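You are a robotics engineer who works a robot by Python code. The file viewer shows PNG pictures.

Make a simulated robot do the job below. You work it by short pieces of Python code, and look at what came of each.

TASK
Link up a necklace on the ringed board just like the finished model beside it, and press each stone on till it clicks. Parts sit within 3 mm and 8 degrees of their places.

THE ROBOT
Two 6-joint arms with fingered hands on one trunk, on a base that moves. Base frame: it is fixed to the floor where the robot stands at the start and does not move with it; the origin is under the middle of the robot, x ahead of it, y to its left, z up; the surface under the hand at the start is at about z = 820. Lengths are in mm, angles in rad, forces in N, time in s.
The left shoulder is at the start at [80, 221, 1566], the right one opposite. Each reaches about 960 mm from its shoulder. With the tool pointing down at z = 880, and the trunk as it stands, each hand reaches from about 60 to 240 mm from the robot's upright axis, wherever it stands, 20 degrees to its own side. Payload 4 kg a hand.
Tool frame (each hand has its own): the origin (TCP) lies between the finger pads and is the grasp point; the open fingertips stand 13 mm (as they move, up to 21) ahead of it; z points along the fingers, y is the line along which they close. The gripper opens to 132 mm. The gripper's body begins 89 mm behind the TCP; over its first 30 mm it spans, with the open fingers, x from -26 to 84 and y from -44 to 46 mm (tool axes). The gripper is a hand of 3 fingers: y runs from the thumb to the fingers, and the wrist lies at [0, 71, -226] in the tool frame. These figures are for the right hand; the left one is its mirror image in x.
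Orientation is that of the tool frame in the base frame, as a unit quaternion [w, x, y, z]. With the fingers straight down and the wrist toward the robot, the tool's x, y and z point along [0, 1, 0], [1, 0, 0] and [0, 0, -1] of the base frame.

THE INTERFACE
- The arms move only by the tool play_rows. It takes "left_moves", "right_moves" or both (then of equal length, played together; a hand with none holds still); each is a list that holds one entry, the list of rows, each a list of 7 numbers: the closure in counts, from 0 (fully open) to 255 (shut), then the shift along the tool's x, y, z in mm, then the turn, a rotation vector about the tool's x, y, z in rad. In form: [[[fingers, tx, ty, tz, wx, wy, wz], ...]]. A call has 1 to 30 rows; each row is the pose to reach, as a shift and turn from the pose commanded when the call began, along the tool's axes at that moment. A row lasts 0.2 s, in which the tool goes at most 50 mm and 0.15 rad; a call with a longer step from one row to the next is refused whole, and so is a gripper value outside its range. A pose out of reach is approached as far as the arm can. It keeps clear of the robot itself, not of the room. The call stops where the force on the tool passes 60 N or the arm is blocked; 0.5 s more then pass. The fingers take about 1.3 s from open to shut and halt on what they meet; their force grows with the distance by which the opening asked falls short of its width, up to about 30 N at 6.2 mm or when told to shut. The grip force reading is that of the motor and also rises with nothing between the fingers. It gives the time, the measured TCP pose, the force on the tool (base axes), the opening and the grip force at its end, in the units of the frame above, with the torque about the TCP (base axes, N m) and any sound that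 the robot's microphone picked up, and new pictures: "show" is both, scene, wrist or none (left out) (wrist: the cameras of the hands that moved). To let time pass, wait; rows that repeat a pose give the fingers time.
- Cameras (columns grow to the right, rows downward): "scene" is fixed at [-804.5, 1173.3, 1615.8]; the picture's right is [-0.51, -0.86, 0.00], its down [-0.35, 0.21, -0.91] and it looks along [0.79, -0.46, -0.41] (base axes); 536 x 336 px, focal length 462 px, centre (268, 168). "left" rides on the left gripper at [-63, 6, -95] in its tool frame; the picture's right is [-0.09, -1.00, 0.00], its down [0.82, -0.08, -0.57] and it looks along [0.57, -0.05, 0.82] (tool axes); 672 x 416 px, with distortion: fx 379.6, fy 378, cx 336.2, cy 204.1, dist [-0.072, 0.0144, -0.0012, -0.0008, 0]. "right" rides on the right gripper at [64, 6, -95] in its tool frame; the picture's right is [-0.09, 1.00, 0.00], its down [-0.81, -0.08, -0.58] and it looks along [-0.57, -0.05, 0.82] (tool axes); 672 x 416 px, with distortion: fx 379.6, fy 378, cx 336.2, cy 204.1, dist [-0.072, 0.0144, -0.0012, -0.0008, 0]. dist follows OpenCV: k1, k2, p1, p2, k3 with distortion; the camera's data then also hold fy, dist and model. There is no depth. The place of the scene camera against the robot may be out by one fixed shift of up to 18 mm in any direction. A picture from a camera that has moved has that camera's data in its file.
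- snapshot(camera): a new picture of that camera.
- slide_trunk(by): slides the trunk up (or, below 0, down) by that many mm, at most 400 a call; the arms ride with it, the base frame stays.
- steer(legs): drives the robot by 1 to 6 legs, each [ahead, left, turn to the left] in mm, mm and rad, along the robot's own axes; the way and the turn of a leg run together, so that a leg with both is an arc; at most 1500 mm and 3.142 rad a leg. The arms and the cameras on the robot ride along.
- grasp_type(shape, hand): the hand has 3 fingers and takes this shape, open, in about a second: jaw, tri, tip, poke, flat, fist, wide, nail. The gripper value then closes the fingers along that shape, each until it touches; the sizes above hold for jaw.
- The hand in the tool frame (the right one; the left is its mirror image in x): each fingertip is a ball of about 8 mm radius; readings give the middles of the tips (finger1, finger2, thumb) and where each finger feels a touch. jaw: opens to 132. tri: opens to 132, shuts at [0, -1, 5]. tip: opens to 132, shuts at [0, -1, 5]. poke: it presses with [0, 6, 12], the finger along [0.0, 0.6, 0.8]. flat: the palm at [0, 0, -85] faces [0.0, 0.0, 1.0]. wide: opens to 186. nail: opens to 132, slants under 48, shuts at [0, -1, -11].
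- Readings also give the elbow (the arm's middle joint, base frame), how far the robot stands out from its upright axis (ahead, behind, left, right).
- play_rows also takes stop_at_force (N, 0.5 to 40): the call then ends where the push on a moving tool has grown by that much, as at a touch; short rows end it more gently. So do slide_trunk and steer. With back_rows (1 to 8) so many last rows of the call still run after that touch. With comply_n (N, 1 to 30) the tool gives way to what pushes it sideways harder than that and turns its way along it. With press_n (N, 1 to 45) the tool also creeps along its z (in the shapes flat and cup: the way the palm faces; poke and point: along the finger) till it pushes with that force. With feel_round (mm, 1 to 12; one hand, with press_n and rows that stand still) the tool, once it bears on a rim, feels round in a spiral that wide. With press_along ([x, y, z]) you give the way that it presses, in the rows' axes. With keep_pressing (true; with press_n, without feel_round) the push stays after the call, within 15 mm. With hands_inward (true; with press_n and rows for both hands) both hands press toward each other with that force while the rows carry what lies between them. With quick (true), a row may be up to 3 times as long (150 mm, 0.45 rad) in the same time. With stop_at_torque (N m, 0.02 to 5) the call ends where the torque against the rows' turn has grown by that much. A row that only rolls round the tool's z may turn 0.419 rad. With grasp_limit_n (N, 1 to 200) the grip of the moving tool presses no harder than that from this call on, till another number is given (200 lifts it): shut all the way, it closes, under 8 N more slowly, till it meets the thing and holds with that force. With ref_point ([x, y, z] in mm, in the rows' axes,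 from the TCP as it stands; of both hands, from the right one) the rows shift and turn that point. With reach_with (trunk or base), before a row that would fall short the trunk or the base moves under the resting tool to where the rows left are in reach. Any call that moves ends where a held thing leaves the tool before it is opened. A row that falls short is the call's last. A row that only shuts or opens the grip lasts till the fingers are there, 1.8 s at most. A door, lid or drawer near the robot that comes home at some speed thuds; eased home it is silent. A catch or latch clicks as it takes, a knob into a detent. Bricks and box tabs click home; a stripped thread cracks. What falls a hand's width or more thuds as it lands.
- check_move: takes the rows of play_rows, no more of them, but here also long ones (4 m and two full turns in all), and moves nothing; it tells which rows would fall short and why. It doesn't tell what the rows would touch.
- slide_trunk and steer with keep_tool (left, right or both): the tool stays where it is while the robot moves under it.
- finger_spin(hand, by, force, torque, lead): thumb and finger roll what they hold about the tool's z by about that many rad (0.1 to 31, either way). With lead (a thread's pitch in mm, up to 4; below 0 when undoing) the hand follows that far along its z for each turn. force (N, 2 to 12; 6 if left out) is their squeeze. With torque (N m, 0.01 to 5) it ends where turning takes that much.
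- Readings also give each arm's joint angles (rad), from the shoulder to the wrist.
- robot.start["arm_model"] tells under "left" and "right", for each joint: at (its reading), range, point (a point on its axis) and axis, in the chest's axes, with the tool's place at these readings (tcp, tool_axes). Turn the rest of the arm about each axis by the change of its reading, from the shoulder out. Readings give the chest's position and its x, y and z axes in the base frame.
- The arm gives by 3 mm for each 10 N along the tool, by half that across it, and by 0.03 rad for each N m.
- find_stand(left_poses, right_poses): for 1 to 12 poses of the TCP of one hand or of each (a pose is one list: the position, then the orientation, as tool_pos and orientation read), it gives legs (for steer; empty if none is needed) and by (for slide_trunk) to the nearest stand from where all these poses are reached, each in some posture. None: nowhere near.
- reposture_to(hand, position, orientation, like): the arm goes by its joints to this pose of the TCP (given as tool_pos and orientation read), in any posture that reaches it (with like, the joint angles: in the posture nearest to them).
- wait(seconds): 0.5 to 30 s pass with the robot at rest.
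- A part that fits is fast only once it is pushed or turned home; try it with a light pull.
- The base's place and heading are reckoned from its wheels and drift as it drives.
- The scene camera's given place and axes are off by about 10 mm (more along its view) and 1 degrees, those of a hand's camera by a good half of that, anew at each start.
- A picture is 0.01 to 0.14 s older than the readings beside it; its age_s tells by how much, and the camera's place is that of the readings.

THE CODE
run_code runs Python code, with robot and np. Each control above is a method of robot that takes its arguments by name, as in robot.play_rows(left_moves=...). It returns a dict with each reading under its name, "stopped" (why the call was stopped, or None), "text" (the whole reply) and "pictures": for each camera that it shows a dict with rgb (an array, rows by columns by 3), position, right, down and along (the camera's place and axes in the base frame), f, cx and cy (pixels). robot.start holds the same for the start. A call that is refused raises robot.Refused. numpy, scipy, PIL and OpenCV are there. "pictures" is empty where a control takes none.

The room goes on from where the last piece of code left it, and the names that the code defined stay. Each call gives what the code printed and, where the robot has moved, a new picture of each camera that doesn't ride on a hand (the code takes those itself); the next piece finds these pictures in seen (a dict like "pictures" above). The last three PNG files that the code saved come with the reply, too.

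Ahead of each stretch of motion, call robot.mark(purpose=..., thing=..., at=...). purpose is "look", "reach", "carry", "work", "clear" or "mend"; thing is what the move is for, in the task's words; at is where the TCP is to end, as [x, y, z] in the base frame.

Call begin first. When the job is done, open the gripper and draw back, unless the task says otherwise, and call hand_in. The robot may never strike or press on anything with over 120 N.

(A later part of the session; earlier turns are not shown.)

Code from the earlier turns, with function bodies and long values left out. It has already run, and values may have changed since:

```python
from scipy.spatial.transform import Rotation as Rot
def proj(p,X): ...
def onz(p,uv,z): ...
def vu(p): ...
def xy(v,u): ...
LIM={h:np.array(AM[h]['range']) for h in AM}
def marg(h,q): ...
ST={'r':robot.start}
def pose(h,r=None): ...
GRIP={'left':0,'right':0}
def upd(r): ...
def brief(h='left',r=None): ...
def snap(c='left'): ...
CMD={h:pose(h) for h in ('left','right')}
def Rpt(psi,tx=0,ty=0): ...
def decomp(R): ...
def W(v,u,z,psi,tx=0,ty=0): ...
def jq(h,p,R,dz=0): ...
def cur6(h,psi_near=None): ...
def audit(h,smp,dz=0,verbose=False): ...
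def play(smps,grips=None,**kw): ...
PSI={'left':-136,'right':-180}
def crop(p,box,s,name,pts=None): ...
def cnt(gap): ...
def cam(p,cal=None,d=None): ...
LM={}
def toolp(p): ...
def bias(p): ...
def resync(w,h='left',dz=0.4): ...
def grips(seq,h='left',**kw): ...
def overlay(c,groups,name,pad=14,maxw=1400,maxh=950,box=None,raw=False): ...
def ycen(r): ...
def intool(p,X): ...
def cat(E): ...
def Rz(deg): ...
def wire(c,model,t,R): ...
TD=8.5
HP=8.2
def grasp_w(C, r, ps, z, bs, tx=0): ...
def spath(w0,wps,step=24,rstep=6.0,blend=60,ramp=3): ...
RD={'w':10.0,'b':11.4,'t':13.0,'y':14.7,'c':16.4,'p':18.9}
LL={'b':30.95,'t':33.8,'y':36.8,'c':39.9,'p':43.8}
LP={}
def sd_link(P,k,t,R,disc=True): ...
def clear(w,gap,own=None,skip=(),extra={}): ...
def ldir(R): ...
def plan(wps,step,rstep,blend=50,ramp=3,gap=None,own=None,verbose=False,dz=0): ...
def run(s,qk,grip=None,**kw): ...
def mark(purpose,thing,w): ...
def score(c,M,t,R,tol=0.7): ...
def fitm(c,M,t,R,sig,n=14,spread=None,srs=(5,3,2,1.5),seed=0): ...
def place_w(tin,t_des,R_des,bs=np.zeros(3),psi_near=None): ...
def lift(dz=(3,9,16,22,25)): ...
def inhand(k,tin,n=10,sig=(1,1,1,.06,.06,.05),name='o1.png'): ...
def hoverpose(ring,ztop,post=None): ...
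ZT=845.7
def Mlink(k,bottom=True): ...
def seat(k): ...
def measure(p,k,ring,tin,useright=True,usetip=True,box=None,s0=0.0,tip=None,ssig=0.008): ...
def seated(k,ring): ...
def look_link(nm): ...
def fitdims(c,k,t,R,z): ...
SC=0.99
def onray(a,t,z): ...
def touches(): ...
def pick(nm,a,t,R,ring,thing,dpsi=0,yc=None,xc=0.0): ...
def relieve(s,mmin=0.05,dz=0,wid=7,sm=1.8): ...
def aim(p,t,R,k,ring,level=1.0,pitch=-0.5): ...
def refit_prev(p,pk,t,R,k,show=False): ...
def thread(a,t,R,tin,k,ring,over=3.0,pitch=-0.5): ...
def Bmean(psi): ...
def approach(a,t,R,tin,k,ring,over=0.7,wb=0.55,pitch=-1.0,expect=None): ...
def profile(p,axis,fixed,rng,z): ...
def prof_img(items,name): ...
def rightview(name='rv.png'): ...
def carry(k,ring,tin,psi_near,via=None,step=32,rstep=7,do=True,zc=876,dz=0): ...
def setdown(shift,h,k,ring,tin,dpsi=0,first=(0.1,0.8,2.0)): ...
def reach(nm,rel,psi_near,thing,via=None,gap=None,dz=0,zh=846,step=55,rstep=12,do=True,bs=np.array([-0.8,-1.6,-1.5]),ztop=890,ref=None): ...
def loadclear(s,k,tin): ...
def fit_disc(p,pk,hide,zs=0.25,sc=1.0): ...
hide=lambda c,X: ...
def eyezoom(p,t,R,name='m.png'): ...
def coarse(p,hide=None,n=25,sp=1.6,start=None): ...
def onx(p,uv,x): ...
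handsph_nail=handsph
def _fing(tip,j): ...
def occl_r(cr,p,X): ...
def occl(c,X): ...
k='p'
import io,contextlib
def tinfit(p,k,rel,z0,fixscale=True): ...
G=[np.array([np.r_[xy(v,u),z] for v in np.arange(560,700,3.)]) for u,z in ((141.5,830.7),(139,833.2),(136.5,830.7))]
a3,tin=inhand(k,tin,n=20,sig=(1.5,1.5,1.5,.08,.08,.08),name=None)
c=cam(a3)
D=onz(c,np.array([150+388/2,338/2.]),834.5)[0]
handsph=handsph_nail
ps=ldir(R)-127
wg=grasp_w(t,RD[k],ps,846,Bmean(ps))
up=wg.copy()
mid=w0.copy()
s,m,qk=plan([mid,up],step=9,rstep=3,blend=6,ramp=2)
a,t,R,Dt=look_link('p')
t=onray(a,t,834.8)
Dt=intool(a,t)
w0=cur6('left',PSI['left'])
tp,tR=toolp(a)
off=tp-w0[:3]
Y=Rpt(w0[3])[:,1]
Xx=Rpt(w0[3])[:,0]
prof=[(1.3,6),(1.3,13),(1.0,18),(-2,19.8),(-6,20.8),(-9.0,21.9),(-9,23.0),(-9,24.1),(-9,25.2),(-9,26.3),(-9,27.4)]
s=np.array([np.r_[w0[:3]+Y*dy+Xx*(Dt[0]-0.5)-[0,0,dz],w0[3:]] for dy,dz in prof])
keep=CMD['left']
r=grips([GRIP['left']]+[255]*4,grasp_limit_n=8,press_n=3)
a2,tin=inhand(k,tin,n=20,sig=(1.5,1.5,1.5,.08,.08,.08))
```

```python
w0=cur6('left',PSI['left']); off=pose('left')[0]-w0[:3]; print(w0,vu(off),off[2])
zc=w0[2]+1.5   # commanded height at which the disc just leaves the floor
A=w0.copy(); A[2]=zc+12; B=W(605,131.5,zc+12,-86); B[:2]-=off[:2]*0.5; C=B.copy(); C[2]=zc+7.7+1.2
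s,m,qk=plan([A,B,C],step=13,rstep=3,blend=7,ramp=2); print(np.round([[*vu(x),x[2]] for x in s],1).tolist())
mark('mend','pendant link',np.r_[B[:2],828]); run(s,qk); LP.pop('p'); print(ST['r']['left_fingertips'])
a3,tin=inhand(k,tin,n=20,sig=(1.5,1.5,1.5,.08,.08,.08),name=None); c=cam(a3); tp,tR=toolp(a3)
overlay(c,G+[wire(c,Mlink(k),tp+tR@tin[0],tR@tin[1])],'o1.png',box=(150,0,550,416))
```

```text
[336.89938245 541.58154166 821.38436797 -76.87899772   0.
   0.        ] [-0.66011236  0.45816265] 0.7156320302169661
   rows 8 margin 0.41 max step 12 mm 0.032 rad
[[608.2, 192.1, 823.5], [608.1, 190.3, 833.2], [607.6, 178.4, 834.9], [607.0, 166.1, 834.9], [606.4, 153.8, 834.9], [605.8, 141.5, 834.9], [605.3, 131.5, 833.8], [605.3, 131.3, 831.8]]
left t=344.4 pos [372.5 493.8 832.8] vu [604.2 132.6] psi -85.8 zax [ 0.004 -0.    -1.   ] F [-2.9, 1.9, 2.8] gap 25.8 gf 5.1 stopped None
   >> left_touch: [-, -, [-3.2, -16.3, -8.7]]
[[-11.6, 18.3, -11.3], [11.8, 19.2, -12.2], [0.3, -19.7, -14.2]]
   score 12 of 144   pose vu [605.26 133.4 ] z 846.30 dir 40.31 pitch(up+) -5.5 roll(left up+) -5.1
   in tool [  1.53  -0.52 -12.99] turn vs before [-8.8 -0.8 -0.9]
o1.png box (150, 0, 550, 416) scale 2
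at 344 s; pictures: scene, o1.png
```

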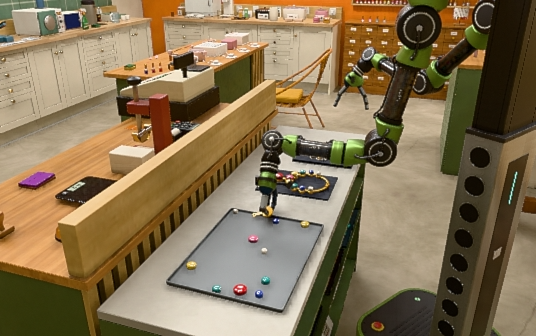

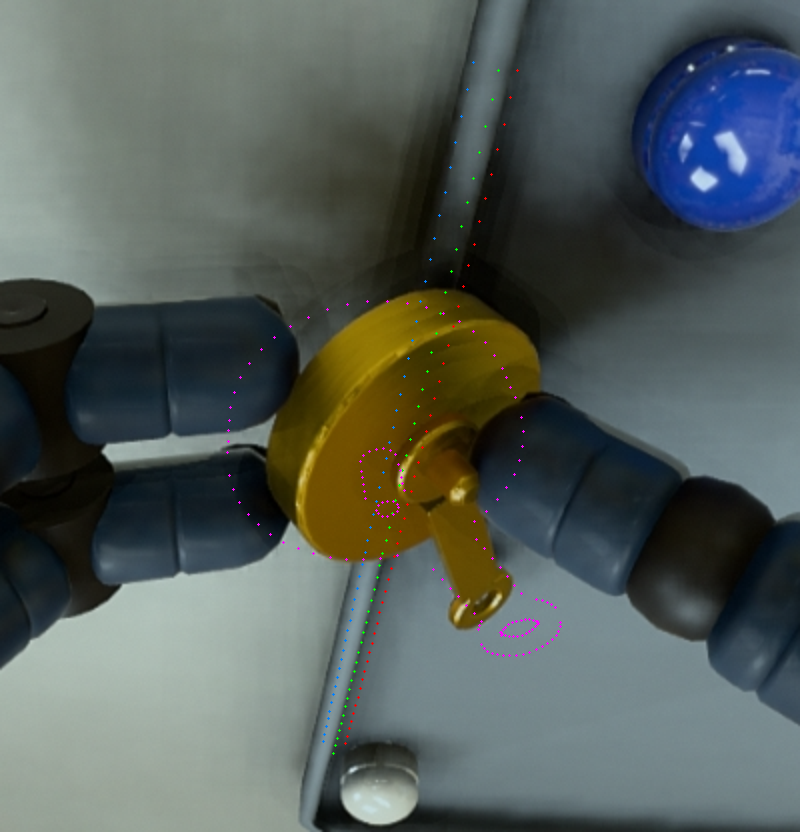

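```python
print(ST['r']['text'])
c=cam(a3); tp,tR=toolp(a3); best=None; Rin0=toolp(a2)[1].T@Rz(48.9)
for ang in (30,40,50):
  for d0 in ([0,-4,-10],[0,-3,-7]):
    R0=tR@Rot.from_euler('x',-ang,degrees=True).as_matrix()@Rin0
    t,R=fitm(c,Mlink(k),tp+tR@d0,R0,sig=(3,3,3,.12,.12,.1),n=16); sc_=score(c,Mlink(k),t,R)
    if best is None or sc_>best[0]: best=(sc_,t,R)
_,t,R=best; overlay(c,[wire(c,Mlink(k),t,R)],'o1.png',pad=30,raw=True,maxh=700)
an=np.linspace(0,6.28,60); P=t+(np.stack([np.cos(an),np.sin(an),0*an],1)*RD[k]*SC+[0,0,-TD])@R.T; i=P[:,2].argmin()
print(intool(a3,t),np.degrees(np.arccos(R[2,2])),'lowest',vu(P[i]),P[i,2],'eye',vu(t+R@[LL[k],0,0]),(t+R@[LL[k],0,0])[2],'com',vu(t+R@[2,0,-3.7]),(t+R@[2,0,-3.7])[2])
sc=snap('scene'); crop(sc,(230,170,310,235),12,'o2.png')
```

```text
clock: 344.4
left_tool_pos: [372.5, 493.8, 832.8]
left_orientation: [0.001, 0.924, 0.381, 0.002]
left_force: [-2.9, 1.9, 2.8]
left_moment: [0.04, 0.0, 0.02]
left_finger_gap: 25.8
left_grasp_force: 5.1
left_shape: nail
left_fingertips: [[-11.6, 18.3, -11.3], [11.8, 19.2, -12.2], [0.3, -19.7, -14.2]]
left_touch: [-, -, [-3.2, -16.3, -8.7]]
left_joint angles: [0.691, 0.077, 0.0, 1.56, -0.695, -1.588, -1.646]
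left_elbow: [187.0, 190.2, 1073.5]
right_tool_pos: [819.3, -220.7, 990.3]
right_orientation: [-0.053, 0.901, -0.413, -0.119]
right_force: [0.5, 0.3, -0.7]
right_moment: [-0.01, 0.03, 0.05]
right_finger_gap: 132.0
right_grasp_force: 0.0
right_shape: jaw
right_fingertips: [[11.6, 74.0, 5.8], [-12.0, 74.1, 4.9], [0.2, -75.0, 3.8]]
right_joint angles: [0.162, 0.644, 0.0, 1.155, 0.627, -1.401, 2.52]
right_elbow: [457.9, -304.5, 1167.8]
left joints allow a turn about the tool's z of: [1.222, -0.698]
trunk travel left (down, up): [-699.0, 141.0]
robot x, y, heading: [96.7, -88.9, 0.142]
stands out: [775.0, 290.0, 608.0, 378.0]
chest position: [97.3, -89.7, 1446.1]
chest axes: [[0.9903, 0.1391, -0.0022], [-0.1391, 0.9903, -0.0005], [0.0021, 0.0008, 1.0]]
   score 57 of 147   pose vu [602.72 139.47] z 846.18 dir 39.29 pitch(up+) -23.9 roll(left up+) -23.4
   score 52 of 147   pose vu [602.79 139.56] z 846.20 dir 30.41 pitch(up+) -18.1 roll(left up+) -27.2
   score 66 of 148   pose vu [602.69 139.43] z 846.25 dir 27.18 pitch(up+) -18.5 roll(left up+) -28.5
   score 61 of 148   pose vu [602.77 139.48] z 846.19 dir 27.83 pitch(up+) -17.5 roll(left up+) -28.3
   score 53 of 147   pose vu [602.73 139.46] z 846.18 dir 34.64 pitch(up+) -21.7 roll(left up+) -25.5
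   score 51 of 147   pose vu [602.75 139.49] z 846.17 dir 31.86 pitch(up+) -19.9 roll(left up+) -26.6
o1.png box (252, 114, 449, 336) scale 3
[ -0.5870886   -6.72257812 -12.96463212] 34.91557334923456 lowest [603.42804766 149.88917556] 828.5782966278464 eye [639.63805802 158.40500047] 832.3639506832201 com [604.31908175 138.18106536] 842.5861013228874
at 344 s; pictures: o1.png, o2.png
```

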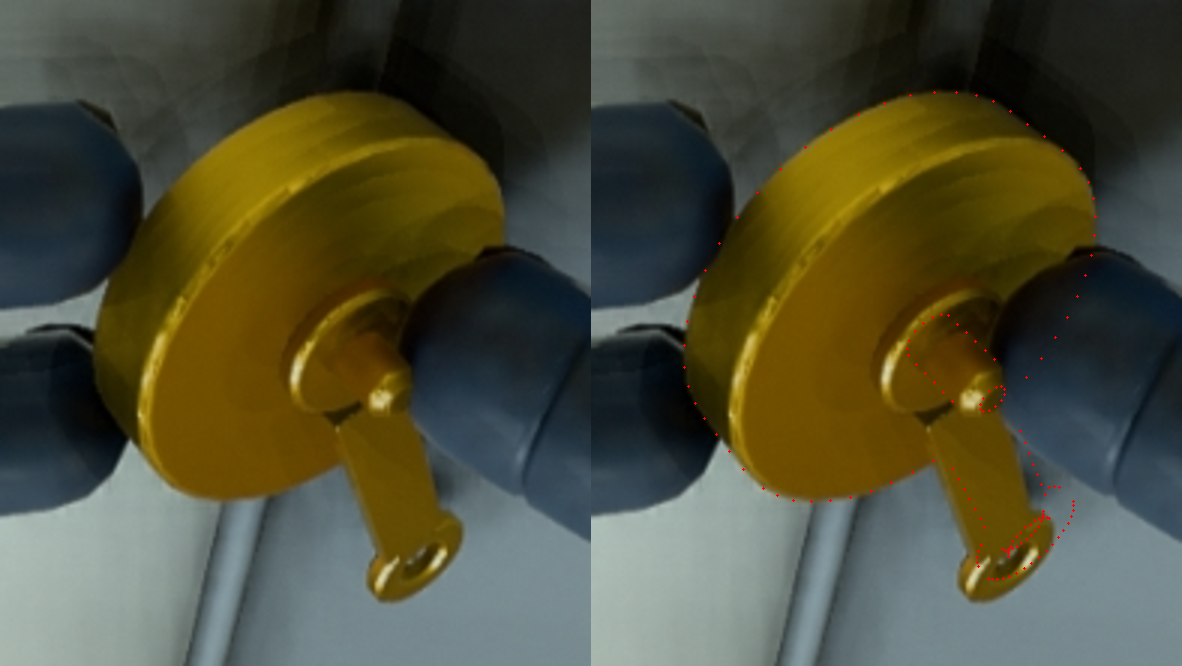

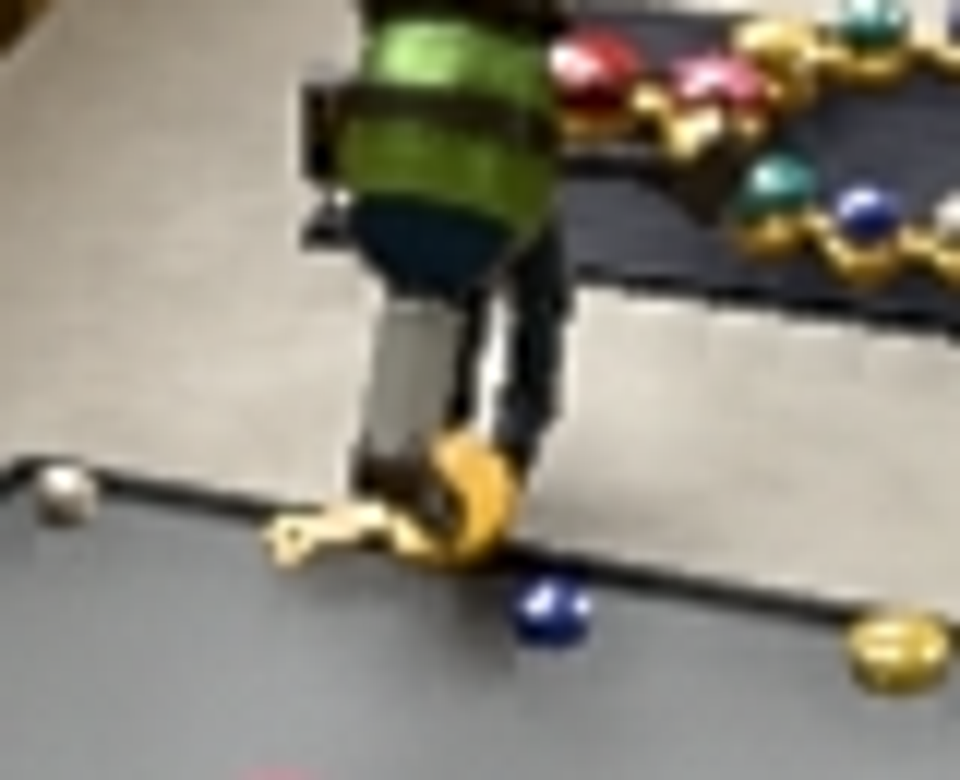

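```python
def fit_tilted(p,R_guesses,t_guesses,name='o1.png',n=14):
    c=cam(p); best=None
    for R0 in R_guesses:
        for t0 in t_guesses:
            with contextlib.redirect_stdout(io.StringIO()): t,R=fitm(c,Mlink(k),t0,R0,sig=(3,3,3,.12,.12,.12),n=n)
            sc_=score(c,Mlink(k),t,R)
            if best is None or sc_>best[0]: best=(sc_,t,R)
    sc_,t,R=best; overlay(c,[wire(c,Mlink(k),t,R)]+G[1:2],name,box=(150,40,520,400),raw=True)
    t=c['position']+(t-c['position'])*1.012
    an=np.linspace(0,6.28,90); P=t+(np.stack([np.cos(an),np.sin(an),0*an],1)*RD[k]+[0,0,-TD])@R.T; i=P[:,2].argmin(); E=t+R@[LL[k],0,0]
    print('score %.0f'%sc_,'top centre',vu(t).round(1),t[2].round(1),'in tool',intool(p,t).round(1),'tilt %.1f'%np.degrees(np.arccos(R[2,2])),'normal vu',vu(R[:,2]).round(2),'dir %.1f'%ldir(R),'lowest',vu(P[i]).round(1),P[i,2].round(1),'eye',vu(E).round(1),E[2].round(1))
    return t,R
def tiltR(d,ang): return Rot.from_rotvec(np.r_[xy(1,0),0]*np.radians(-ang)).as_matrix()@Rz(d)
grips([cnt(29),cnt(32),cnt(32)],grasp_limit_n=20); brief(); print(ST['r']['left_fingertips'])
a4=snap('left'); crop(a4,(120,20,560,416),2.4,'o2.png')
```

```text
left t=346.6 pos [372.2 492.7 834.3] vu [603.2 132. ] psi -85.8 zax [ 0.004 -0.    -1.   ] F [0.9, 1.1, -0.3] gap 31.4 gf 0.1 stopped None
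[[-12.4, 23.5, -12.6], [12.1, 22.7, -10.9], [0.3, -23.1, -12.5]]
at 347 s; pictures: scene, o2.png
```

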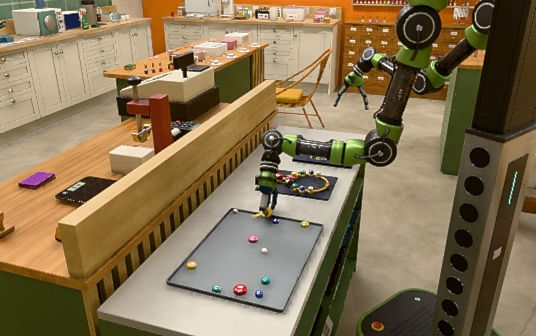

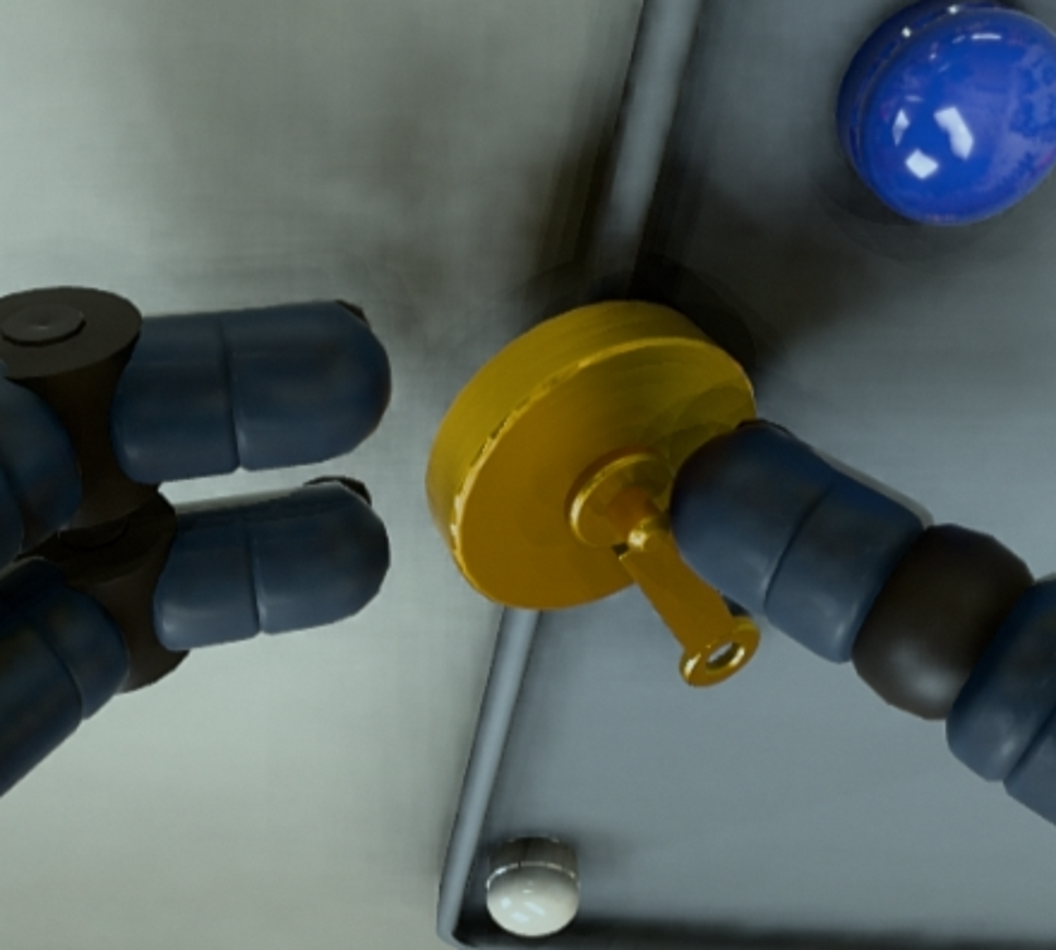

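```python
t,R=fit_tilted(a4,[tiltR(d,ang) for d in (28,38) for ang in (25,32)],[np.r_[xy(603,u),z] for u,z in ((142,844),(145,842))],n=10)
```

```text
o1.png box (150, 40, 520, 400) scale 1
score 83 top centre [604.6 142.3] 842.6 in tool [  1.8 -10.2  -8.6] tilt 25.0 normal vu [-0.    0.42] dir 34.1 lowest [604.9 155.8] 826.9 eye [639.7 166. ] 831.6
at 347 s; pictures: o1.png
```

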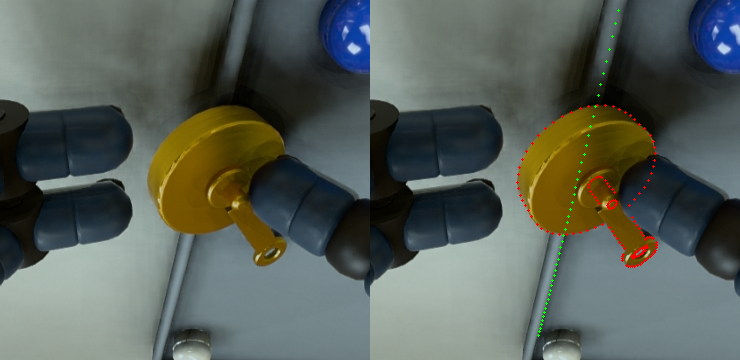

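```python
def notch_pose(t,R,rel,a=12.5,sth=22.6,nth=7.0,yth=-23.0,zth=-12.8):
    # tool pose with the thumb's ball over the disc's top edge; tool turned by rel about the disc's axis and leaned a deg (thumb side up)
    Rl=R@Rz(0).T@Rpt(rel,a,0)            # Rpt is given for a level link pointing along v
    yd=R@Rz(0).T@Rpt(rel)[:,1]
    TH_=t-yd*sth+R[:,2]*nth
    return TH_-Rl@np.array([0,yth,zth]),Rl
t2,R2=seat('pend')
for rel in (-120,-130,-138,-146):
    p_,Rl=notch_pose(t2,R2,rel); out=[]
    for dz in (0,20,40,60,80):
        m_=[]
        for h in (0,14,40):
            q=jq('left',p_+[0,0,h],Rl,dz); m_.append(-9 if q is None else marg('left',q))
        out.append('dz%d:'%dz+'/'.join('%.2f'%x for x in m_))
    fake={'cam':'left','tool':(p_,Rl),'tips':np.array([[-12,23,-11],[12,23,-11],[0,-23,-12.8]]),**{kk:a4[kk] for kk in a4 if kk not in ('tool','tips','cam','d')}}
    c=cam(fake); an=np.linspace(0,6.28,16,endpoint=False); E=t2+R2@[LL['p'],0,0]; EP=E+np.stack([np.cos(an),np.sin(an),0*an],1)*6
    p1,R1=notch_pose(t,R,rel); q=jq('left',p1,R1)
    print(rel,np.round(decomp(Rl),1),round(p_[2],1),out,'eye hidden',occl(c,EP).sum(),proj(c,E).round(),'| pick',np.round(decomp(R1),1),vu(p1).round(1),p1[2].round(1),'m %.2f'%marg('left',q))
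    F=np.array([p1+R1@[x,23,-11] for x in (-12,12)]); print('     fingers in disc frame',((F-t)@R).round(1).tolist(),'r',np.linalg.norm(((F-t)@R)[:,:2],axis=1).round(1))
```

```text
-120 [-119.5   12.5   -0. ] 835.2 ['dz0:-0.05/0.08/-0.00', 'dz20:-9.00/-9.00/0.07', 'dz40:-9.00/-9.00/-0.05', 'dz60:-9.00/-9.00/-9.00', 'dz80:-9.00/-9.00/-9.00'] eye hidden 0 [391. 307.] | pick [-83.5 -12.3  -2.8] [604.3 140.5] 831.9 m 0.39
     fingers in disc frame [[-21.4, -13.0, -4.7], [-0.6, -25.0, -4.7]] r [25. 25.]
-130 [-129.5   12.5    0. ] 835.2 ['dz0:0.12/0.14/0.06', 'dz20:-0.01/0.09/0.12', 'dz40:-9.00/-9.00/0.12', 'dz60:-9.00/-9.00/-0.01', 'dz80:-9.00/-9.00/-9.00'] eye hidden 0 [411. 295.] | pick [-93.1 -12.5   1.4] [604.8 140.5] 831.9 m 0.52
     fingers in disc frame [[-23.3, -9.1, -4.7], [-4.9, -24.5, -4.7]] r [25. 25.]
-138 [-137.5   12.5    0. ] 835.2 ['dz0:0.19/0.19/0.12', 'dz20:0.12/0.17/0.17', 'dz40:-0.04/0.09/0.19', 'dz60:-9.00/-9.00/0.12', 'dz80:-9.00/-9.00/-0.04'] eye hidden 5 [427. 285.] | pick [-100.7  -12.     4.8] [605.2 140.4] 831.9 m 0.63
     fingers in disc frame [[-24.3, -5.7, -4.7], [-8.3, -23.6, -4.7]] r [25. 25.]
-146 [-145.5   12.5    0. ] 835.2 ['dz0:0.25/0.25/0.20', 'dz20:0.19/0.23/0.24', 'dz40:0.11/0.17/0.25', 'dz60:-9.00/0.08/0.19', 'dz80:-9.00/-9.00/0.11'] eye hidden 11 [441. 273.] | pick [-108.3  -11.2    8.1] [605.6 140.3] 832.0 m 0.65
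     fingers in disc frame [[-24.9, -2.3, -4.7], [-11.5, -22.2, -4.7]] r [25. 25.]
at 347 s; pictures: none, as the robot has not moved
```

```python
REL=-132
p1,R1=notch_pose(t,R,REL,nth=6.3); tp,tR=toolp(a4); cp_,cR_=a4['cmd']; dR=R1@tR.T
w1=np.r_[cp_+(p1-tp),decomp(dR@cR_)]; w0=cur6('left',PSI['left']); print(w0.round(1),w1.round(1),bias(a4))
A=w0+(w1-w0)*0.25; A[2]=w0[2]+3; B=w0+(w1-w0)*0.9; B[2]=w1[2]+3.5
s=spath(w0,[A,B,w1],step=5,rstep=3.5,blend=3,ramp=2); print(len(s),audit('left',s))
for i,w in enumerate(s):
    g=np.interp(i,[-1,2],[31.4,42]); S=handsph(g+3.5); P=w[:3]+(tp-cp_)+S[:,:3]@Rpt(*w[3:]).T; nail=w[:3]+(tp-cp_)+Rpt(*w[3:])@[0,-g/2-7.5+1,-2.2]
    print(i,(sd_link(P,'p',t,R)-S[:,3]).min().round(1),'nail in disc frame',((nail-t)@R).round(1),'z %.1f'%nail[2])
```

```text
[374.3 493.5 831.8 -86.    0.    0. ] [369.9 500.7 829.  -95.3 -12.3   2.2] (array([-1.74380418, -0.67009532,  2.3179734 ]), array([ 0.28066393, -0.12917767,  0.10599802]))
7 0.4256607423030079
0 -3.4 nail in disc frame [ 7.  13.7  0.3] z 836.5
1 -1.4 nail in disc frame [ 9.2 15.3  2.5] z 837.4
2 0.6 nail in disc frame [12.3 17.5  3. ] z 836.3
3 1.9 nail in disc frame [14.7 18.7  1.9] z 834.3
4 3.8 nail in disc frame [17.1 19.8  0.7] z 832.2
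5 4.6 nail in disc frame [19.3 21.3 -2.3] z 828.5
6 4.1 nail in disc frame [19.7 21.7 -3. ] z 827.6
at 347 s; pictures: none, as the robot has not moved
```

```python
s[3:,2]+=0.6
mark('mend','pendant link',s[-1]); run(s,False,grip=np.interp(np.arange(len(s)),[-1,2],[cnt(32),cnt(42)]),grasp_limit_n=20,stop_at_force=3); print(ST['r']['left_fingertips'])
a5=snap('left'); t,R=fit_tilted(a5,[R],[t],n=24); tp,tR=toolp(a5)
print('tips in disc frame',(((tp+a5['tips']@tR.T)-t)@R).round(1).tolist(),bias(a5)); crop(a5,(120,20,560,416),2.2,'o2.png')
```

```text
left t=348.6 pos [368.3 499.4 830.2] vu [604.6 139.6] psi -95.1 zax [ 0.16  -0.145 -0.976] F [-0.1, 0.2, 0.1] gap 42.5 gf 0.1 stopped None
[[-11.7, 29.0, -10.7], [11.4, 29.2, -11.9], [-0.6, -30.2, -12.6]]
o1.png box (150, 40, 520, 400) scale 1
score 95 top centre [604.9 145.7] 840.9 in tool [  0.3  -3.2 -11.7] tilt 26.4 normal vu [-0.    0.45] dir 32.2 lowest [604.4 158.8] 824.9 eye [640.7 168.3] 829.9
tips in disc frame [[-29.2, -15.9, -8.9], [-11.8, -31.2, -7.7], [16.1, 20.4, 7.4]] (array([-1.95001177, -0.92530519,  0.57669162]), array([0.40408585, 0.07935244, 0.32034962]))
at 349 s; pictures: scene, o1.png, o2.png
```

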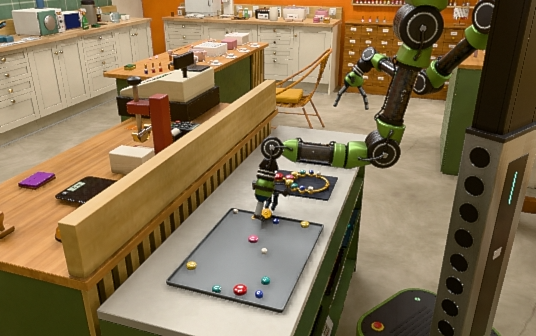

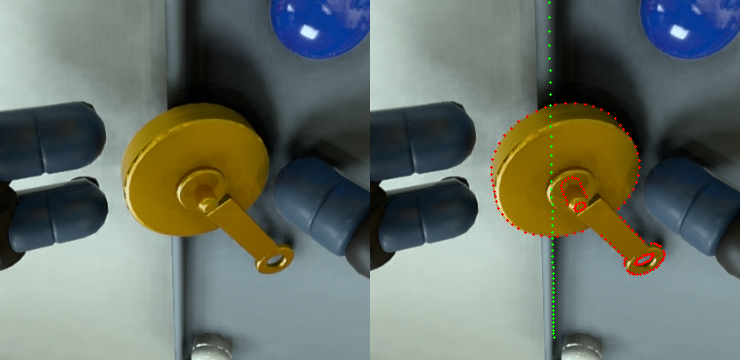

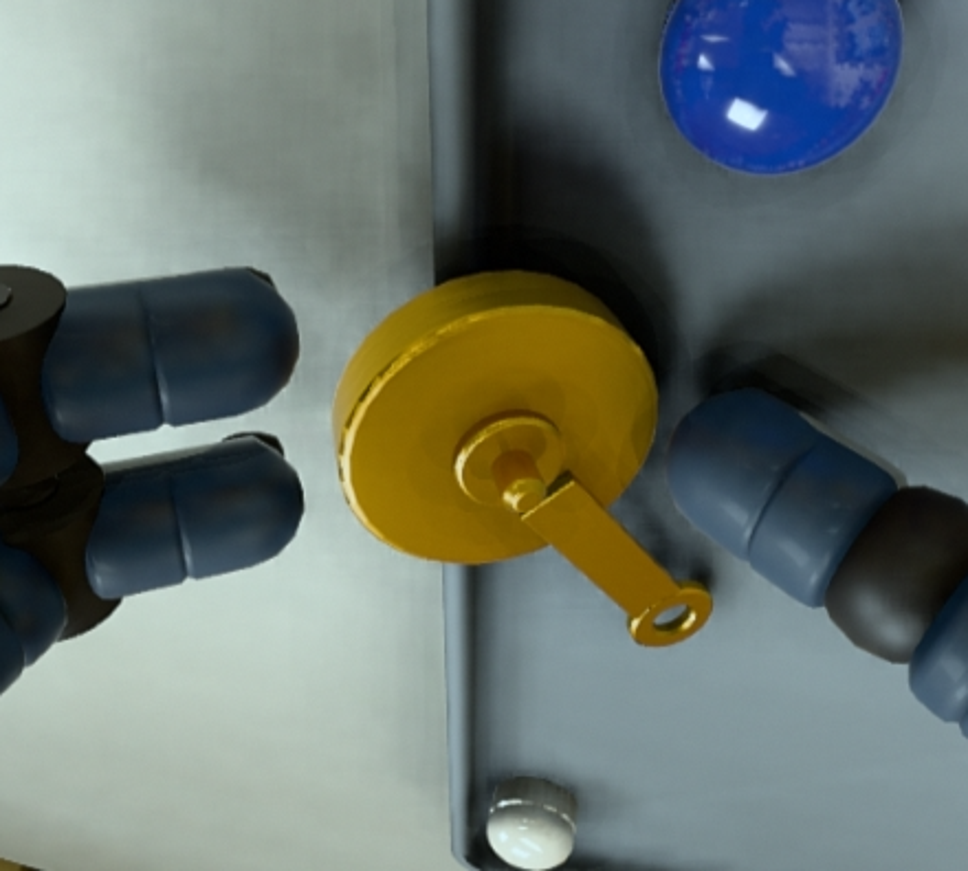

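```python
c=cam(a5); res=[]
for ang in (16,18,20,22,24,26):
    with contextlib.redirect_stdout(io.StringIO()): t1,R1=fitm(c,Mlink(k),c['position']+(t-c['position'])/1.012,tiltR(35,ang),sig=(2,2,2,.004,.004,.06),n=12)
    res.append((score(c,Mlink(k),t1,R1),t1,R1)); t2_=c['position']+(t1-c['position'])*1.012
    low=t2_+R1@[0,0,-TD]+R1@Rz(ldir(R1)).T@np.r_[xy(0,RD[k]),0]@np.eye(3) if False else None
    an=np.linspace(0,6.28,90); P=t2_+(np.stack([np.cos(an),np.sin(an),0*an],1)*RD[k]+[0,0,-TD])@R1.T; i=P[:,2].argmin()
    print(ang,'score %.0f'%res[-1][0],vu(t2_).round(1),t2_[2].round(1),'dir %.1f'%ldir(R1),'low',vu(P[i]).round(1),P[i,2].round(1),'bead gap %.1f'%((t2_-np.r_[xy(605,139),830.7])@R1[:,2]-TD-2.5),'post tip px',proj(c,t1+R1@[0,0,HP]).round(1))
_,t1,R1=max(res,key=lambda x:x[0]); overlay(c,[wire(c,Mlink(k),t1,R1)],'o1.png',pad=20,raw=True,maxh=800)
```

```text
16 score 50 [606.  145.1] 839.0 dir 35.8 low [604.9 160.9] 825.6 bead gap -1.4 post tip px [352.1 244.7]
18 score 50 [604.9 144.8] 840.7 dir 36.2 low [603.7 160.1] 826.8 bead gap 0.3 post tip px [351.  246.1]
20 score 62 [605.2 144.8] 840.0 dir 35.0 low [604.3 159.6] 825.6 bead gap -0.3 post tip px [352.4 245. ]
22 score 74 [606.2 145.1] 838.3 dir 33.0 low [605.6 159.4] 823.4 bead gap -1.6 post tip px [356.  243.6]
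24 score 80 [605.4 145.4] 840.0 dir 32.7 low [606.1 159.1] 824.5 bead gap 0.1 post tip px [357.4 245.7]
26 score 95 [604.9 145.7] 841.0 dir 32.2 low [604.3 158.9] 825.0 bead gap 1.1 post tip px [359.1 246.9]
o1.png box (251, 122, 463, 333) scale 3
at 349 s; pictures: o1.png
```

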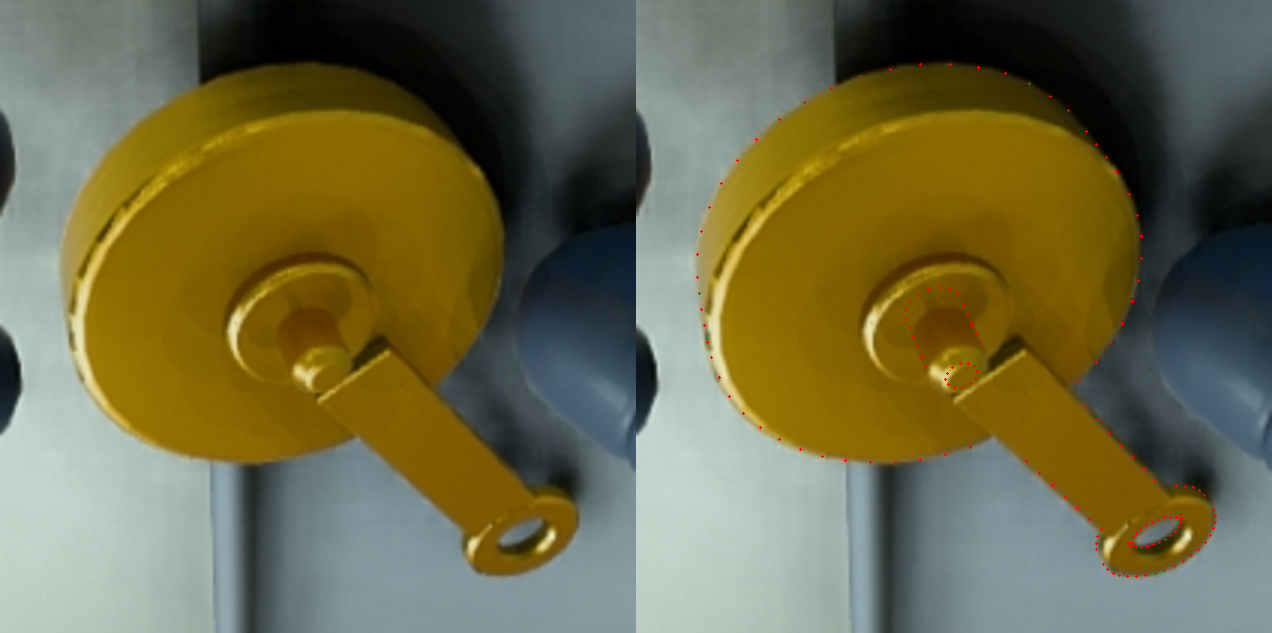

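```python
tq=c['position']+(res[-1][1]-c['position'])*1.012+np.r_[xy(0,0.7),-0.3]; Rq=tiltR(32.4,25.0)
rel_now=decomp(toolp(a5)[1])[0]-32.4
p1,R1=notch_pose(tq,Rq,-128.5,a=11.0,nth=6.4); tp,tR=toolp(a5); cp_,cR_=a5['cmd']; dR=R1@tR.T
w1=np.r_[cp_+(p1-tp),decomp(dR@cR_)]; w0=cur6('left',PSI['left']); print(vu(w1-w0).round(1),(w1-w0)[2:].round(1)); w1[3]=w0[3]
print('open thumb nail z',(p1+R1@[0,-29.2,-2.2])[2],'closed fingers',(((p1+np.array([[-12,23,-11],[12,23,-11]])@R1.T)-tq)@Rq).round(1))
w1[2]+=0.3
s=np.array([w0+(w1-w0)*f for f in (0.5,1,1,1,1,1,1)])
run(s,False,grip=[GRIP['left'],GRIP['left'],255,255,255,255,255],grasp_limit_n=8); print(ST['r']['left_fingertips'],ST['r'].get('left_mean force'))
a6=snap('left'); t,R=fit_tilted(a6,[Rq],[tq],n=24); tp,tR=toolp(a6)
print('tips in disc frame',(((tp+a6['tips']@tR.T)-t)@R).round(1).tolist(),bias(a6)); crop(a6,(120,20,560,416),2.2,'o2.png')
```

```text
[0.5 4. ] [-0.1 -1.  -1.7  0. ]
open thumb nail z 825.1894098879499 closed fingers [[-23.2  -9.9  -4.1]
 [ -4.4 -24.9  -4.1]]
left t=351.2 pos [365.8 504.8 831.8] vu [606.2 145.4] psi -95.3 zax [ 0.176 -0.164 -0.971] F [-1.1, 1.5, 4.5] gap 27.3 gf 7.6 stopped None
   >> left_touch: [[-8.9, 16.7, -10.2], [8.8, 16.5, -10.0], [1.0, -18.3, -4.1]]
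[[-12.5, 22.2, -11.0], [11.0, 21.4, -11.2], [0.2, -21.2, -12.5]] [-0.79, -0.03, 2.84]
o1.png box (150, 40, 520, 400) scale 1
score 80 top centre [605.4 149. ] 841.0 in tool [ -0.5  -1.9 -10.2] tilt 27.0 normal vu [0.01 0.45] dir 30.0 lowest [605.4 162. ] 824.9 eye [642.1 170.2] 829.9
tips in disc frame [[-24.0, -11.1, -4.9], [-5.1, -25.1, -4.2], [11.9, 13.9, 6.6]] (array([-1.62117157,  0.0845352 ,  1.78044872]), array([0.42731108, 0.23784778, 0.37655436]))
at 351 s; pictures: scene, o1.png, o2.png
```

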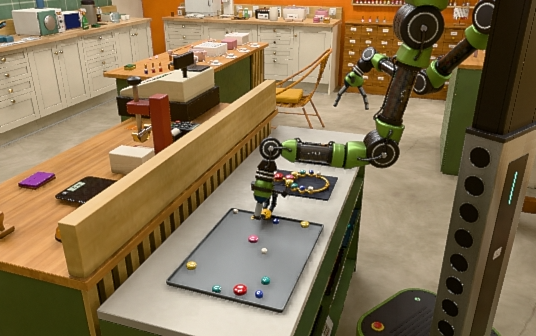

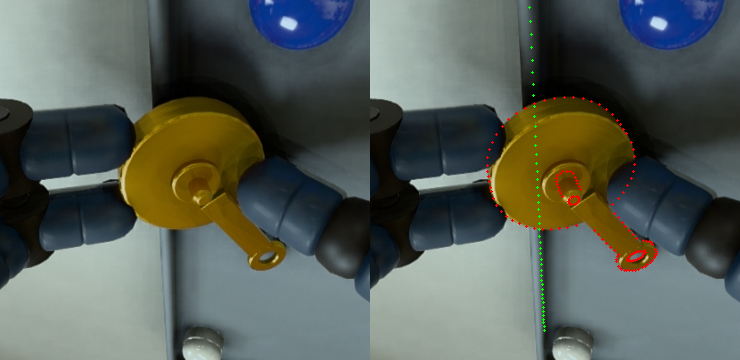

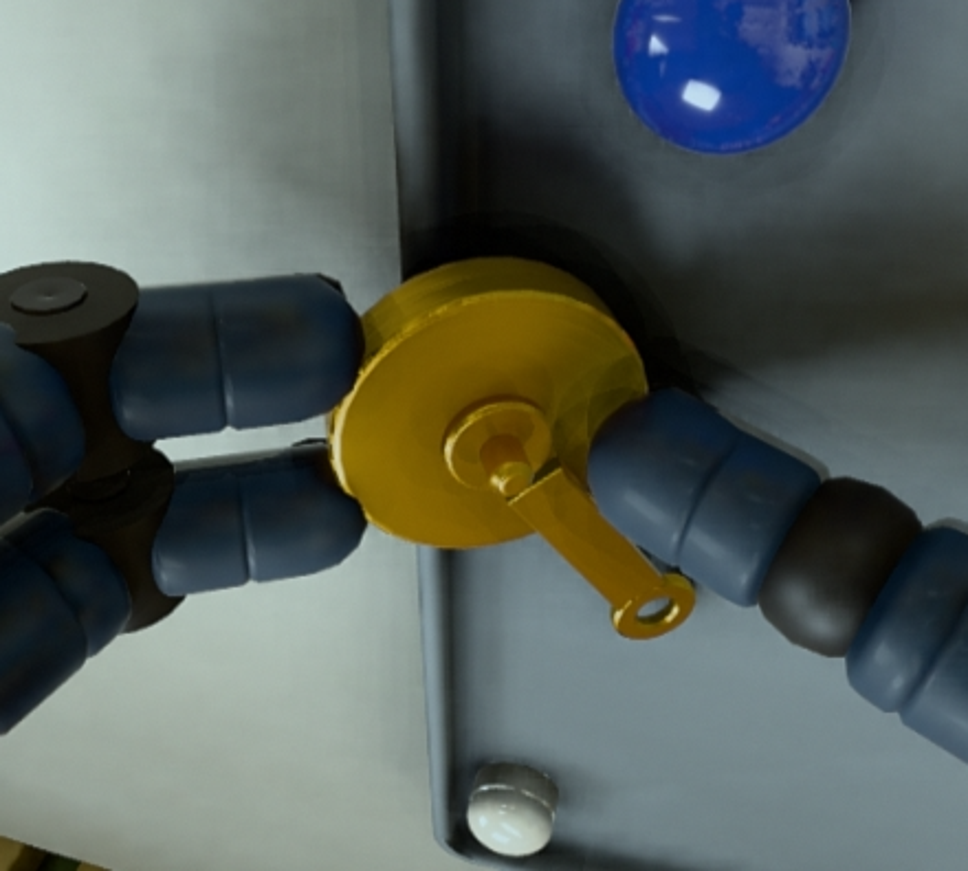

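```python
tin=(intool(a6,c_fit:=cam(a6)['position']+(t-cam(a6)['position'])/1.012),toolp(a6)[1].T@R)
mark('carry','pendant link',np.r_[LM['pend'][:2],835]); lift((1.5,4,7,9,9)); print(ST['r']['left_fingertips'],ST['r'].get('left_mean force'))
a7,tin=inhand(k,tin,n=24,sig=(1.5,1.5,1.5,.08,.08,.08)); print(np.degrees(np.arccos(-tin[1][2,2])))
```

```text
left t=352.3 pos [368.3 502.9 839.8] vu [606.9 142.3] psi -95.4 zax [ 0.177 -0.168 -0.97 ] F [1.0, 0.0, 0.2] gap 25.3 gf 7.6 stopped None
   >> left_touch: [[-8.9, 15.4, -10.3], [9.4, 15.1, -10.3], [2.2, -18.7, -1.7]]
[[-11.3, 21.1, -11.0], [11.0, 21.4, -11.2], [0.3, -21.4, -11.5]] None
   score 85 of 149   pose vu [604.74 147.99] z 848.96 dir 29.05 pitch(up+) -15.7 roll(left up+) -24.5
   in tool [ -1.27  -2.39 -10.55] turn vs before [-2.4  0.6  0.2]
o1.png box (238, 105, 465, 337) scale 2
15.648568744963766
at 352 s; pictures: scene, o1.png
```

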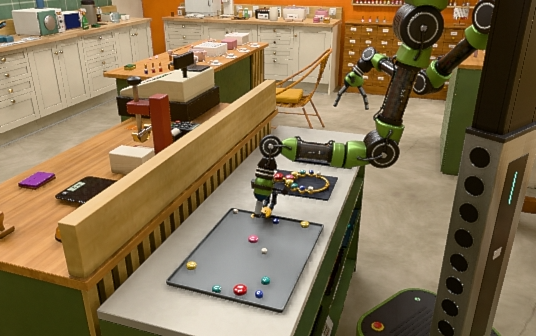

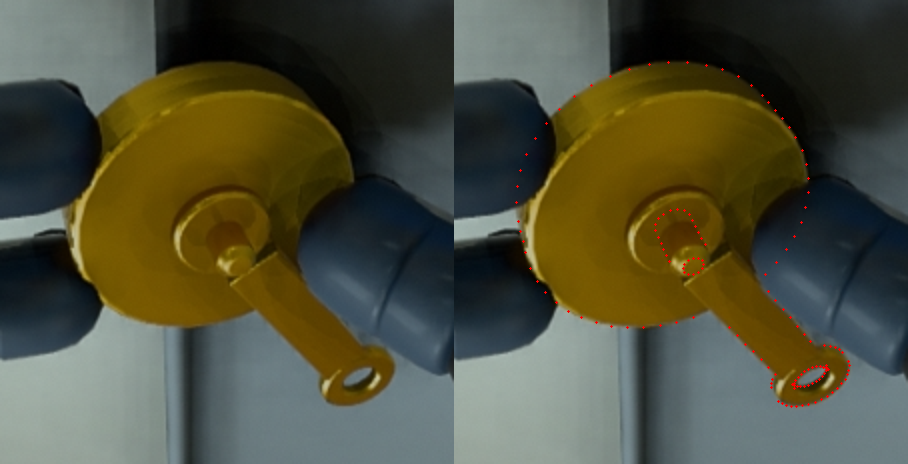

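```python
t2,R2=seat('pend'); oc=intool(a7,cam(a7)['position']); tinS=(oc+(tin[0]-oc)*1.012,tin[1])
for lev in (0,3):
  Rl=Rot.from_rotvec(np.r_[xy(np.cos(np.radians(145)),np.sin(np.radians(145))),0]*np.radians(lev)).as_matrix()@R2
  w=place_w(tinS,t2,Rl,psi_near=-125); print(lev,vu(w).round(1),w[2:].round(1))
  for dz in (-60,-45,-30,-15,0,15):
    o=[]
    for h in (0,14,30,50):
        q=jq('left',w[:3]+[0,0,h],Rpt(*w[3:]),dz); o.append('--' if q is None else 'el %.2f j6 %.2f'%(q[3],q[5]-LIM['left'][5,0]))
    print('  ',dz,o)
```

```text
0 [ 433.8 -455.3] [ 8.357e+02 -1.275e+02  1.560e+01  2.000e-01]
   -60 ['el 0.81 j6 -0.01', 'el 0.87 j6 -0.04', 'el 0.93 j6 -0.08', 'el 1.00 j6 -0.12']
   -45 ['el 0.73 j6 0.03', 'el 0.80 j6 -0.00', 'el 0.87 j6 -0.04', 'el 0.95 j6 -0.09']
   -30 ['el 0.63 j6 0.08', 'el 0.72 j6 0.04', 'el 0.81 j6 -0.01', 'el 0.89 j6 -0.06']
   -15 ['el 0.50 j6 0.14', 'el 0.62 j6 0.09', 'el 0.73 j6 0.03', 'el 0.83 j6 -0.02']
   0 ['--', 'el 0.49 j6 0.15', 'el 0.63 j6 0.08', 'el 0.76 j6 0.02']
   15 ['--', '--', 'el 0.50 j6 0.14', 'el 0.67 j6 0.06']
3 [ 433.5 -455.7] [ 8.358e+02 -1.275e+02  1.260e+01  4.000e-01]
   -60 ['el 0.88 j6 -0.00', 'el 0.94 j6 -0.04', 'el 1.00 j6 -0.07', 'el 1.06 j6 -0.11']
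   -45 ['el 0.82 j6 0.04', 'el 0.88 j6 -0.00', 'el 0.94 j6 -0.04', 'el 1.02 j6 -0.08']
   -30 ['el 0.74 j6 0.08', 'el 0.81 j6 0.04', 'el 0.88 j6 -0.00', 'el 0.96 j6 -0.05']
   -15 ['el 0.64 j6 0.13', 'el 0.73 j6 0.08', 'el 0.82 j6 0.04', 'el 0.91 j6 -0.01']
   0 ['el 0.51 j6 0.19', 'el 0.63 j6 0.13', 'el 0.74 j6 0.08', 'el 0.84 j6 0.02']
   15 ['--', 'el 0.50 j6 0.20', 'el 0.64 j6 0.13', 'el 0.76 j6 0.06']
at 352 s; pictures: none, as the robot has not moved
```

```python
def leanR(Rlev,tinR,deg):
    # link pose leaned by deg with the thumb side low
    Rt=Rlev@tinR.T; ax=Rt[:,0].copy(); ax[2]=0; ax/=np.linalg.norm(ax)
    return Rot.from_rotvec(-ax*np.radians(deg)).as_matrix()@Rlev
ring='pend'; tH,RH=hoverpose(ring,ZT+HP+4.5); Rl=leanR(RH,tin[1],4.0); tH[2]-=LL[k]*Rl[2,0]; print(np.degrees(np.arcsin(Rl[2,:2])))
wh=place_w(tinS,tH,Rl,psi_near=-125); b0=bias(a7)[0]; print('bias',vu(b0),b0[2]); wh[:3]-=np.r_[xy(-2.0,-1.0),-0.7]; print(vu(wh),wh[2:])
w0=cur6('left',PSI['left']); A=W(603,120,868,-101,-9,1); B=wh.copy(); B[2]=866; B[:2]+=xy(0,10); B[3]-=2; B[4]-=1
wps=[A,W(570,20,887,-124,-2),W(505,-160,888,-147,3),W(452,-330,886,-145,7),B,wh]
s,m,qk=plan(wps,step=27,rstep=5,blend=30,ramp=4,verbose=True); print(qk); print(loadclear(s,k,tinS))
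```

```text
[-2.46058786 -3.15170846]
bias [-1.16133541 -0.54082774] 0.5871268021155629
[ 435.38152898 -454.8084948 ] [ 8.51038664e+02 -1.28307630e+02  1.16467313e+01  2.37215477e-01]
[607. 143.] [840. -95. -14.   2.] [ 0.85  0.09  0.    1.59 -0.41 -1.48 -1.93] 0.53
[606. 138.] [846. -97. -13.   2.] [ 0.82  0.08  0.    1.62 -0.43 -1.49 -1.94] 0.51
[604. 127.] [858. -99. -11.   1.] [ 0.78  0.07  0.    1.67 -0.47 -1.52 -1.96] 0.49
[599. 110.] [ 869. -103.   -8.    1.] [ 0.72  0.04  0.    1.73 -0.5  -1.53 -1.99] 0.47
[593.  89.] [ 874. -108.   -7.    1.] [ 0.66  0.01  0.    1.78 -0.52 -1.53 -2.02] 0.48
[586.  69.] [ 878. -113.   -5.    0.] [ 0.59 -0.03  0.    1.83 -0.54 -1.52 -2.04] 0.49
[579.  48.] [ 882. -118.   -4.    0.] [ 0.53 -0.06  0.    1.87 -0.56 -1.51 -2.06] 0.5
[572.  26.] [ 885. -122.   -3.    0.] [ 0.45 -0.09  0.    1.9  -0.58 -1.5  -2.07] 0.5
[563.   1.] [ 887. -126.   -1.    0.] [ 0.37 -0.12  0.    1.93 -0.6  -1.5  -2.06] 0.5
[554. -25.] [ 887. -130.   -1.    0.] [ 0.29 -0.14  0.    1.95 -0.62 -1.51 -2.04] 0.5
[545. -50.] [ 887. -133.   -0.    0.] [ 0.2  -0.15  0.    1.96 -0.64 -1.52 -2.01] 0.49
[536. -75.] [ 888. -136.    1.    0.] [ 0.11 -0.16  0.    1.97 -0.66 -1.53 -1.99] 0.48
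[ 527. -100.] [ 888. -139.    1.    0.] [ 0.03 -0.16  0.    1.97 -0.68 -1.54 -1.96] 0.47
[ 517. -125.] [ 888. -143.    2.    0.] [-0.06 -0.16  0.    1.96 -0.7  -1.55 -1.94] 0.45
[ 508. -151.] [ 888. -145.    3.    0.] [-0.14 -0.15  0.    1.95 -0.72 -1.57 -1.91] 0.44
[ 500. -176.] [ 888. -147.    3.    0.] [-0.22 -0.12  0.    1.92 -0.74 -1.6  -1.87] 0.4
[ 492. -202.] [ 888. -147.    4.    0.] [-0.3  -0.09  0.    1.89 -0.77 -1.65 -1.81] 0.36
[ 484. -227.] [ 887. -146.    5.    0.] [-0.37 -0.05  0.    1.84 -0.79 -1.69 -1.76] 0.31
[ 476. -253.] [ 887. -146.    5.    0.] [-0.43 -0.    0.    1.79 -0.81 -1.74 -1.71] 0.27
[ 468. -279.] [ 887. -146.    6.    0.] [-0.49  0.04  0.    1.73 -0.82 -1.77 -1.66] 0.23
[ 460. -304.] [ 886. -145.    6.    0.] [-0.54  0.1   0.    1.67 -0.83 -1.8  -1.61] 0.2
[ 453. -330.] [ 885. -144.    7.    0.] [-0.59  0.16  0.    1.58 -0.84 -1.84 -1.55] 0.17
[ 448. -356.] [ 881. -142.    8.    0.] [-0.62  0.23  0.    1.47 -0.84 -1.87 -1.47] 0.14
[ 444. -382.] [ 877. -138.    9.    0.] [-0.65  0.32  0.    1.34 -0.84 -1.9  -1.38] 0.1
[ 441. -408.] [ 872. -135.    9.    0.] [-0.68  0.41  0.    1.18 -0.82 -1.92 -1.27] 0.08
[ 437. -433.] [ 867. -132.   10.    0.] [-0.7   0.51  0.    1.   -0.79 -1.93 -1.16] 0.08
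[ 435. -449.] [ 860. -129.   11.    0.] [-0.71  0.6   0.    0.82 -0.76 -1.91 -1.06] 0.1
[ 435. -454.] [ 852. -128.   12.    0.] [-0.71  0.65  0.    0.71 -0.75 -1.88 -1.  ] 0.13
[ 435. -455.] [ 851. -128.   12.    0.] [-0.71  0.66  0.    0.69 -0.74 -1.88 -0.99] 0.13
  audit: n 29 min margin 0.08 at 25 max joint step 0.18
   rows 29 margin 0.08 max step 27 mm 0.087 rad
False
[-11.  -4.   9.  20.  26.  34.  39.  43.  45.  32.  24.  20.  21.  21.
  21.  21.  21.  21.  21.  21.  21.  31.  27.  22.  18.  12.  13.   6.
   5.]
at 352 s; pictures: none, as the robot has not moved
```

```python
run(s,qk); print(touches(),ST['r']['left_fingertips'])
if not ST['r']['stopped']:
    a4,tin=inhand(k,tin,name=None,n=16); t,R,tin=measure(a4,k,ring,tin,s0=0.012)
else:
    a4=snap('left'); crop(a4,(0,0,672,416),2,'o1.png')
```

```text
left t=359.3 pos [627.4 -61.7 849.3] vu [ 436.3 -455. ] psi -128.1 zax [-0.004  0.205 -0.979] F [-0.2, -0.3, -0.1] gap 26.4 gf 8.0 stopped None
   >> left_touch: [[-9.4, 16.0, -9.0], [8.0, 15.8, -8.8], [2.7, -18.0, -3.1]]
3 [[-11.7, 21.7, -9.9], [11.7, 22.1, -9.2], [0.1, -19.7, -13.6]]
Traceback (most recent call last):
  File "code223", line 3, in <module>
    a4,tin=inhand(k,tin,name=None,n=16); t,R,tin=measure(a4,k,ring,tin,s0=0.012)
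           ~~~~~~^^^^^^^^^^^^^^^^^^^^^^
  File "code103", line 8, in inhand
    p=snap('left'); tp,tR=toolp(p); c=cam(p); t,R=fitm(c,Mlink(k),tp+tR@tin[0],tR@tin[1],sig=sig,n=n); o=(intool(p,t),tR.T@R)
                                                  ~~~~^^^^^^^^^^^^^^^^^^^^^^^^^^^^^^^^^^^^^^^^^^^^^^^
  File "code101", line 14, in fitm
    print('   score %.0f of %d'%(best[0],len(M(best[2].T@(c['position']-best[1]))[0])),end=''); rep(*best[1:]); return best[1],best[2]
                                 ~~~~^^^
TypeError: 'NoneType' object is not subscriptable
at 359 s; pictures: scene
```

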